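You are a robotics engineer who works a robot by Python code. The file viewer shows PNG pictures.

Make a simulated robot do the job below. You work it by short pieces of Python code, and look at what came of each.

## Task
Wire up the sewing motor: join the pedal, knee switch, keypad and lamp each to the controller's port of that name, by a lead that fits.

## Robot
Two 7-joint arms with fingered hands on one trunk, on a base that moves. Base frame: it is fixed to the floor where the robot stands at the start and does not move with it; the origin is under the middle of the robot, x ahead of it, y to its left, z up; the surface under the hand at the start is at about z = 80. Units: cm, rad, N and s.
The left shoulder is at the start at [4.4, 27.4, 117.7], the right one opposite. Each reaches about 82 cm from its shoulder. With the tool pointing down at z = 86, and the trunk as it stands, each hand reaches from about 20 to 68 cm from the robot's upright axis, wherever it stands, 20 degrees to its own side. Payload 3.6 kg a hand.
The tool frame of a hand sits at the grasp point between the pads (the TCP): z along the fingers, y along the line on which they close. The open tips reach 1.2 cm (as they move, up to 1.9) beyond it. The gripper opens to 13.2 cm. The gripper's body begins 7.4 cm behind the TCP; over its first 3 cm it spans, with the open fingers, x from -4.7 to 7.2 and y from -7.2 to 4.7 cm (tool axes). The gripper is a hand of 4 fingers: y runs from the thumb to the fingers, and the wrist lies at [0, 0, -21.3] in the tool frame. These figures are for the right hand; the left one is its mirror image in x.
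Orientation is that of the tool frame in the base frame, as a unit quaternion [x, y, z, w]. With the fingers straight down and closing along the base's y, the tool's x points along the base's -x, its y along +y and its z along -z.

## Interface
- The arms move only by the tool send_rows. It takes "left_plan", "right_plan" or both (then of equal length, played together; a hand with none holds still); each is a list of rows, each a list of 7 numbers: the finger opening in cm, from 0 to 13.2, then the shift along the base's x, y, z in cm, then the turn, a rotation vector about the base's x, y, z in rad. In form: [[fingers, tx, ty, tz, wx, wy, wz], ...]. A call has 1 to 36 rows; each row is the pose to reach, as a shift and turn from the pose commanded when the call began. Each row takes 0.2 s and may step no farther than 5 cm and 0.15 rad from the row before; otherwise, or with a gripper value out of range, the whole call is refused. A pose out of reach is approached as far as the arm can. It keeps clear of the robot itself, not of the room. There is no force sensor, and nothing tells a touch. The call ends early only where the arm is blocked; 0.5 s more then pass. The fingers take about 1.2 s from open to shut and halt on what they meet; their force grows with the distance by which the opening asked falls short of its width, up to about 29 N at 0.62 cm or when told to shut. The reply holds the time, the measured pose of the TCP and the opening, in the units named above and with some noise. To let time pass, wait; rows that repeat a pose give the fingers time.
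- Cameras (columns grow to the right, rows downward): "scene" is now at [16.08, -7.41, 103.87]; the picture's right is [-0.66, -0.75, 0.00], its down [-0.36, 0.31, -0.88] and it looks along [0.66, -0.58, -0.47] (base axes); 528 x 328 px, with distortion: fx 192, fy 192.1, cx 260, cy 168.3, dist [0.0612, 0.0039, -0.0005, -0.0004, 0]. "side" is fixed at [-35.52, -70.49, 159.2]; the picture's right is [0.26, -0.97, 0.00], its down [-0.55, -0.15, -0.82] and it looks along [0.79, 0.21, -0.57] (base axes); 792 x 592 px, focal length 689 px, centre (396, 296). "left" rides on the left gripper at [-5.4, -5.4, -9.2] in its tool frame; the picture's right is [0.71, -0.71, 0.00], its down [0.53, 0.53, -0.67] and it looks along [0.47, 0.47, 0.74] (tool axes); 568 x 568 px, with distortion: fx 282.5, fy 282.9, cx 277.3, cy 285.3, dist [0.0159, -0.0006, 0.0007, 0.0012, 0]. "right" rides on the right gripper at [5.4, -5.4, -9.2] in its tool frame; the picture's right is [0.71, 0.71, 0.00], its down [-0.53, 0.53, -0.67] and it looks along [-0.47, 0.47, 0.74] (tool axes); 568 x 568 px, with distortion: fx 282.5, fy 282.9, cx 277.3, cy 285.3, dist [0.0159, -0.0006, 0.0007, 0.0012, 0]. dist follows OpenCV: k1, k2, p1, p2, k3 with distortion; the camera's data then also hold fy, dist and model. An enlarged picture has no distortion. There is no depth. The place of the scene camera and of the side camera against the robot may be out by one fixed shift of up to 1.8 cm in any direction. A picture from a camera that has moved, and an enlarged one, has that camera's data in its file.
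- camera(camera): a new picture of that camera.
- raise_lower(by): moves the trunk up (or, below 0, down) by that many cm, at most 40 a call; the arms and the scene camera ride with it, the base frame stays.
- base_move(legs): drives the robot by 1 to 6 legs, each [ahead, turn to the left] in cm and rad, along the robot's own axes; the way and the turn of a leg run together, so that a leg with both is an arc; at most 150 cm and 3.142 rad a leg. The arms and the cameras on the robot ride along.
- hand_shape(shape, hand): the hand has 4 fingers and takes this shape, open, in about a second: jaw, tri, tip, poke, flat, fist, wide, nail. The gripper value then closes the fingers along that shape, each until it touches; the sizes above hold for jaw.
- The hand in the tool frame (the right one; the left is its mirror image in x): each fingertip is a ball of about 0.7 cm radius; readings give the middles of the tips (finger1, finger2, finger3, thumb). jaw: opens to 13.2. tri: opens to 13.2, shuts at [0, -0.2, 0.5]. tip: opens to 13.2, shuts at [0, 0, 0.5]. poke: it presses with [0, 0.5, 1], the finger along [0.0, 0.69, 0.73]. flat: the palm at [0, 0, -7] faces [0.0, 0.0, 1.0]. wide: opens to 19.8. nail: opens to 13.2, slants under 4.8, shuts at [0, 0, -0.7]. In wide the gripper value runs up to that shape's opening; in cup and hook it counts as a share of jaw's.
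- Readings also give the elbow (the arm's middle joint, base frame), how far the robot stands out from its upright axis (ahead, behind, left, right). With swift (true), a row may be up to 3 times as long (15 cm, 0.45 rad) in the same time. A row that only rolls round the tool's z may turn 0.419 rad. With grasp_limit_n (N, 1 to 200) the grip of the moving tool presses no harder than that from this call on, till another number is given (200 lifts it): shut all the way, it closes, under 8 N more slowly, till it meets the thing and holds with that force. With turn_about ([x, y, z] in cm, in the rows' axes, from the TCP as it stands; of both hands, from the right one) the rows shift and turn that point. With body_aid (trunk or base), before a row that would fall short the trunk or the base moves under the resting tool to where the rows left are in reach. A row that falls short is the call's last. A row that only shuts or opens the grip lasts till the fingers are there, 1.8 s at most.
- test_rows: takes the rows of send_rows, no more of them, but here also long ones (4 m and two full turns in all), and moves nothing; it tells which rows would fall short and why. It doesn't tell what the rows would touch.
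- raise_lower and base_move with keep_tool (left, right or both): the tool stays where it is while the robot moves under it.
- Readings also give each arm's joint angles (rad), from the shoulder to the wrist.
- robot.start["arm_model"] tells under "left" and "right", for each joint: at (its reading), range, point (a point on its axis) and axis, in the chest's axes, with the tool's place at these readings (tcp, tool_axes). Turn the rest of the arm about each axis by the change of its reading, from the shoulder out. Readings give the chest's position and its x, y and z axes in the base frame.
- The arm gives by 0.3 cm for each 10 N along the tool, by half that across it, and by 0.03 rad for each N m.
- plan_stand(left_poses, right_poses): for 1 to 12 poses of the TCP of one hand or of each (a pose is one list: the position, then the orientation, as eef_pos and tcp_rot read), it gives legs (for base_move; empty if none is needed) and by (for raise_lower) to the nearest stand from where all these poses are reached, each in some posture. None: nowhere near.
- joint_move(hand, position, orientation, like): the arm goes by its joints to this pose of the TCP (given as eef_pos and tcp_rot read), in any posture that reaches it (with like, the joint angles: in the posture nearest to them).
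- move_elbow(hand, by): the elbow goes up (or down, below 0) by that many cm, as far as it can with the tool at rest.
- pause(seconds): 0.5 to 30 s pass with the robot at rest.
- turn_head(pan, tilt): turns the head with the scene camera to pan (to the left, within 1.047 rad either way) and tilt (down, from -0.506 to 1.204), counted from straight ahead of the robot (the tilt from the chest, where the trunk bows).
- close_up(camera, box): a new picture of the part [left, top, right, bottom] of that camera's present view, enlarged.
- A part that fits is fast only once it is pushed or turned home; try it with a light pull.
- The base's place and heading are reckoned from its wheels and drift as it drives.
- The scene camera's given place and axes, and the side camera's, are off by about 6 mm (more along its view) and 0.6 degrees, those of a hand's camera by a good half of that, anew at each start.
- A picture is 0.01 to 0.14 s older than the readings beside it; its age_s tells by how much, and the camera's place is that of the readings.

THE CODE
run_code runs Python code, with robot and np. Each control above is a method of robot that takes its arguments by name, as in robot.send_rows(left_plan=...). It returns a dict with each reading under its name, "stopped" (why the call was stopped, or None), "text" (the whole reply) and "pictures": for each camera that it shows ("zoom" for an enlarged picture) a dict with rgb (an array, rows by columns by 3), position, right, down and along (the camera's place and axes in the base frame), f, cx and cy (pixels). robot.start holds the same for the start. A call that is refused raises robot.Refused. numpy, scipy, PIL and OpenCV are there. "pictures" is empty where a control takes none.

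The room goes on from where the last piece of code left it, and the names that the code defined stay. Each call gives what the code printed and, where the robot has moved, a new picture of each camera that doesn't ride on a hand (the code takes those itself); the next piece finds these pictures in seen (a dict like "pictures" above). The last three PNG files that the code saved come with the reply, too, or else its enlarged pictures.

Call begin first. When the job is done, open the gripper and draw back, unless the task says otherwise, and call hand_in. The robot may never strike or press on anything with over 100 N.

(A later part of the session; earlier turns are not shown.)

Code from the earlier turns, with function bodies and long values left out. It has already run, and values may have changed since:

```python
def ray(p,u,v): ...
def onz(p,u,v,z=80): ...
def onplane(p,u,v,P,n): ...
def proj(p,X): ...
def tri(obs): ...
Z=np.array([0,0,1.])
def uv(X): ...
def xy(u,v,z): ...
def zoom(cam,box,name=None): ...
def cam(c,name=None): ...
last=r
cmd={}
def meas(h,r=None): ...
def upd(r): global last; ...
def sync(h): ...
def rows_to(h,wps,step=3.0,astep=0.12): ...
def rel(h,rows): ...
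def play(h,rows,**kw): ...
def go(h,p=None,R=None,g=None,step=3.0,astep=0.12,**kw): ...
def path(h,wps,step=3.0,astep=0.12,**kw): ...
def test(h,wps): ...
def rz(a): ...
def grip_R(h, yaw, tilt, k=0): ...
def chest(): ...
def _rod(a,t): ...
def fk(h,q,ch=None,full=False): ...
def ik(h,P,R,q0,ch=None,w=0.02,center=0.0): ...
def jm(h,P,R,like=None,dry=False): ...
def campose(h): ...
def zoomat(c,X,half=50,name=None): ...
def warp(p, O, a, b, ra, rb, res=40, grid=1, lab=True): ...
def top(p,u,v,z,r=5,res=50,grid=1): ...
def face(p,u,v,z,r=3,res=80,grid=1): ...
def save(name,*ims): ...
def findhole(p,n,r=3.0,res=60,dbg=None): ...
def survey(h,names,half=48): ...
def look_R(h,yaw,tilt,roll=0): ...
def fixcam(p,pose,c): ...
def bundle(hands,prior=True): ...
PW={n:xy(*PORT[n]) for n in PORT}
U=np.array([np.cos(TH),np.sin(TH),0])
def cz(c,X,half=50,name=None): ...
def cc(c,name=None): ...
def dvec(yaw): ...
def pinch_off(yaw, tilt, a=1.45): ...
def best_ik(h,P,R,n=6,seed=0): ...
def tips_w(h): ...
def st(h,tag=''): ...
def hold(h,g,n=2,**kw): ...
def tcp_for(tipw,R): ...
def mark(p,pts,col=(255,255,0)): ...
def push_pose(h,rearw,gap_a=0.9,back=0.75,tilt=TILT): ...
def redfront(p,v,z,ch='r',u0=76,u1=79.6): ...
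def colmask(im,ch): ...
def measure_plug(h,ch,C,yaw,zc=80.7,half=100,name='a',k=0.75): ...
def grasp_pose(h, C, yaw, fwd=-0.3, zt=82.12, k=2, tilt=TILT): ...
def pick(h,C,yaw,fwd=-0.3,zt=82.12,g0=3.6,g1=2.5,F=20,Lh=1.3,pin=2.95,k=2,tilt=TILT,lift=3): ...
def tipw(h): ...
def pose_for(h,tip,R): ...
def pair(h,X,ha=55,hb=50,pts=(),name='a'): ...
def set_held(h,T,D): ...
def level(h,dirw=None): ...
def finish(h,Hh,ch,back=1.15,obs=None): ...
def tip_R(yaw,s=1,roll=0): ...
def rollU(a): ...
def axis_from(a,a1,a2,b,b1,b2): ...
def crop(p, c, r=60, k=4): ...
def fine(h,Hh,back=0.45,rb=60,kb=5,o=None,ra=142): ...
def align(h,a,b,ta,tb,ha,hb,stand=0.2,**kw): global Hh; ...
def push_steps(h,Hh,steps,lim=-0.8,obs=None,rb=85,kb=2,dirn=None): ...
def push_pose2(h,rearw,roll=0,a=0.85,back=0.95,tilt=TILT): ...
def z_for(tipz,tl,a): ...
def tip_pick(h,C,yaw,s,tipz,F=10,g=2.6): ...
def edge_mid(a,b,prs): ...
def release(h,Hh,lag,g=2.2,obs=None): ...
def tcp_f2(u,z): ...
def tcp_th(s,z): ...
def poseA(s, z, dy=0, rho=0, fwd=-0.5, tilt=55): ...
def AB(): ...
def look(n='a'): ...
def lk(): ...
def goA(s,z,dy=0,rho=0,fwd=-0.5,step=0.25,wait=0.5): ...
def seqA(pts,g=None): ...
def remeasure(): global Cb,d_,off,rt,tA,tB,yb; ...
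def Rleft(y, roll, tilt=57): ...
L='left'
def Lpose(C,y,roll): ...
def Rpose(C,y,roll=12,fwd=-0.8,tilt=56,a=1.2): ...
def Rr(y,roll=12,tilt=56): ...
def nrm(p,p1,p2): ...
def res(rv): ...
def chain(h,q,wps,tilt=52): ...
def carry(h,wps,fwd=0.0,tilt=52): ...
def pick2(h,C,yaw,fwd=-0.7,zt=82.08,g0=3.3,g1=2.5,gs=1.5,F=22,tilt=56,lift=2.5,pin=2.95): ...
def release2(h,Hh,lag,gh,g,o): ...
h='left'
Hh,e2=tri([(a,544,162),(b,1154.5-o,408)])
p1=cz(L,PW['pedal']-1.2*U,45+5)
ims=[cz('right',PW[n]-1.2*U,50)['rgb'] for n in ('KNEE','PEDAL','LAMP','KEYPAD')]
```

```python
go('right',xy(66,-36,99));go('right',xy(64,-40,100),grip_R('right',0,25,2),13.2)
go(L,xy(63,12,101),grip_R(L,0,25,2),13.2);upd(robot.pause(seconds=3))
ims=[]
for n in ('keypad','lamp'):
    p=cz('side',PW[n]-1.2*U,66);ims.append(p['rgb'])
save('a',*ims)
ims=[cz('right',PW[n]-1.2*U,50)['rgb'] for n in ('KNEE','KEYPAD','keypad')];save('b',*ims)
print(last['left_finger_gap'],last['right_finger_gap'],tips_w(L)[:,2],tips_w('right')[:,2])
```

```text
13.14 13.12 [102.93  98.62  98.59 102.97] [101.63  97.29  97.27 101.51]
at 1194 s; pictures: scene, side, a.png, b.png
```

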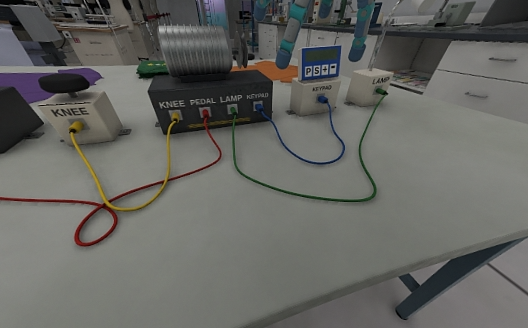

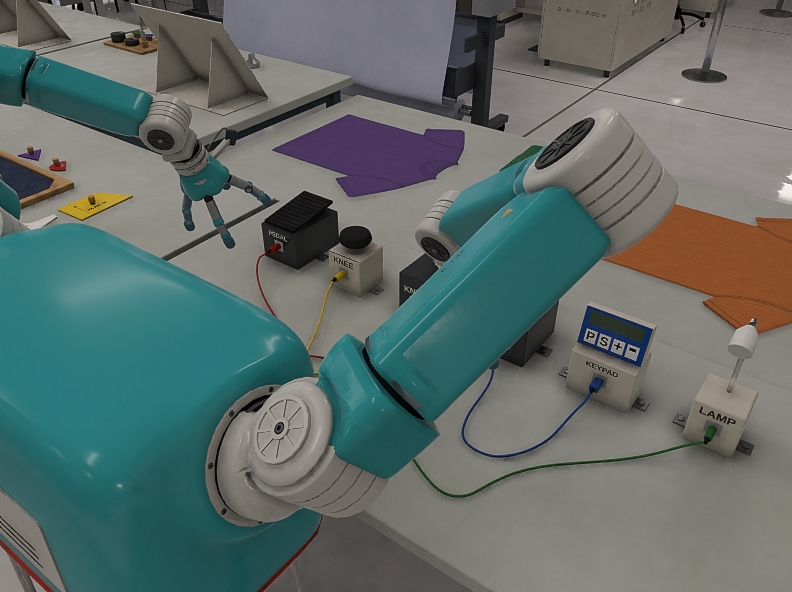

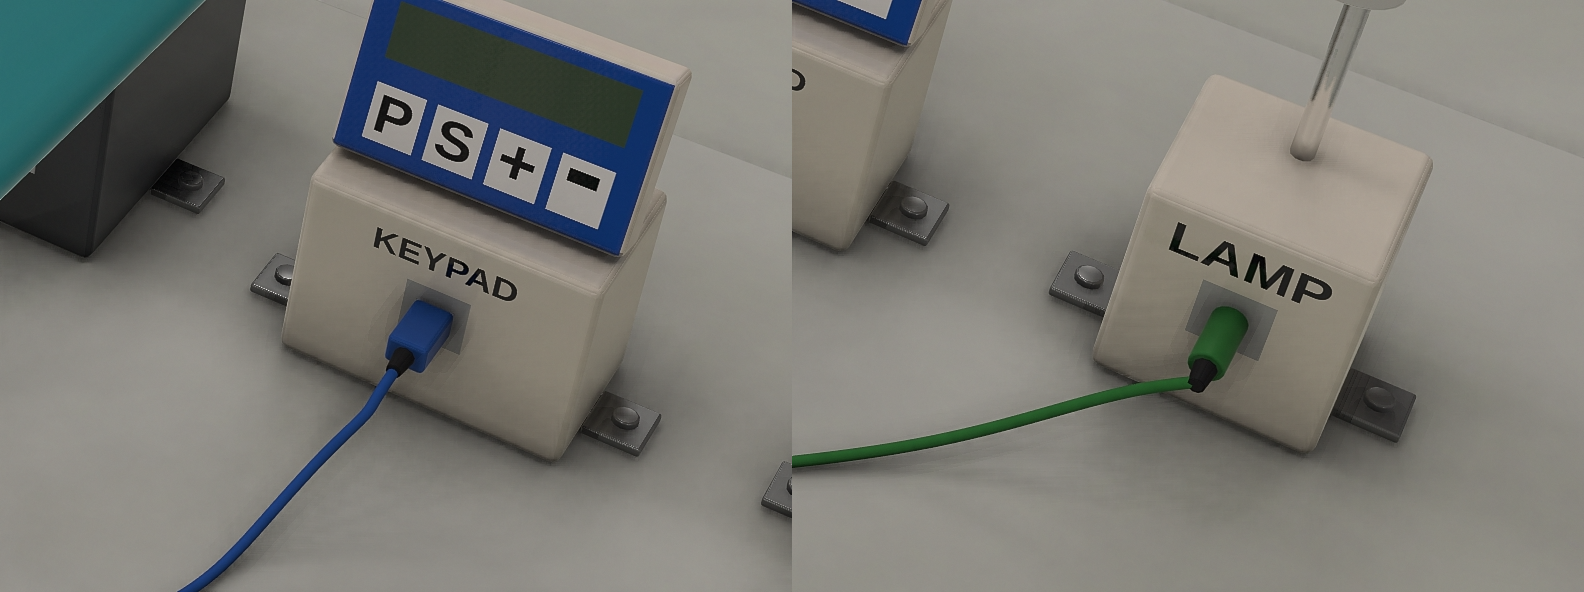

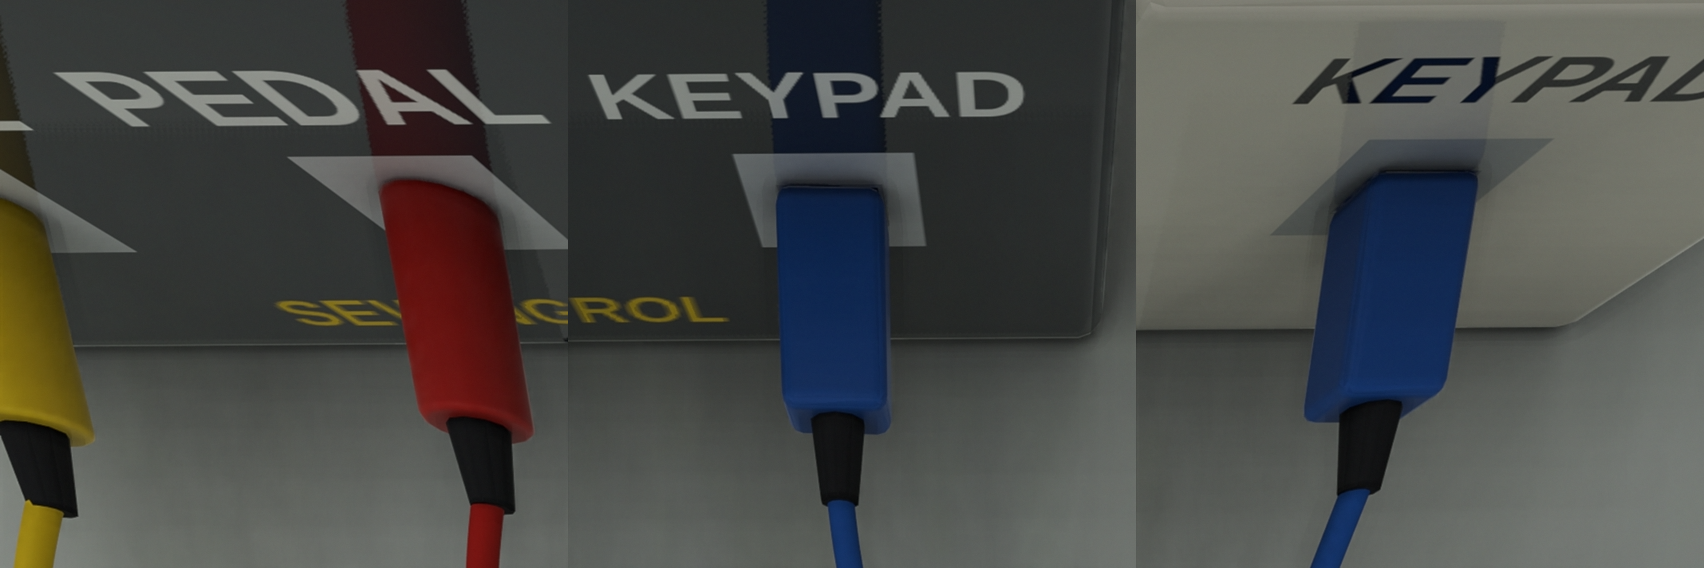

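Request:
hand_in()

```text
Handed in.
```

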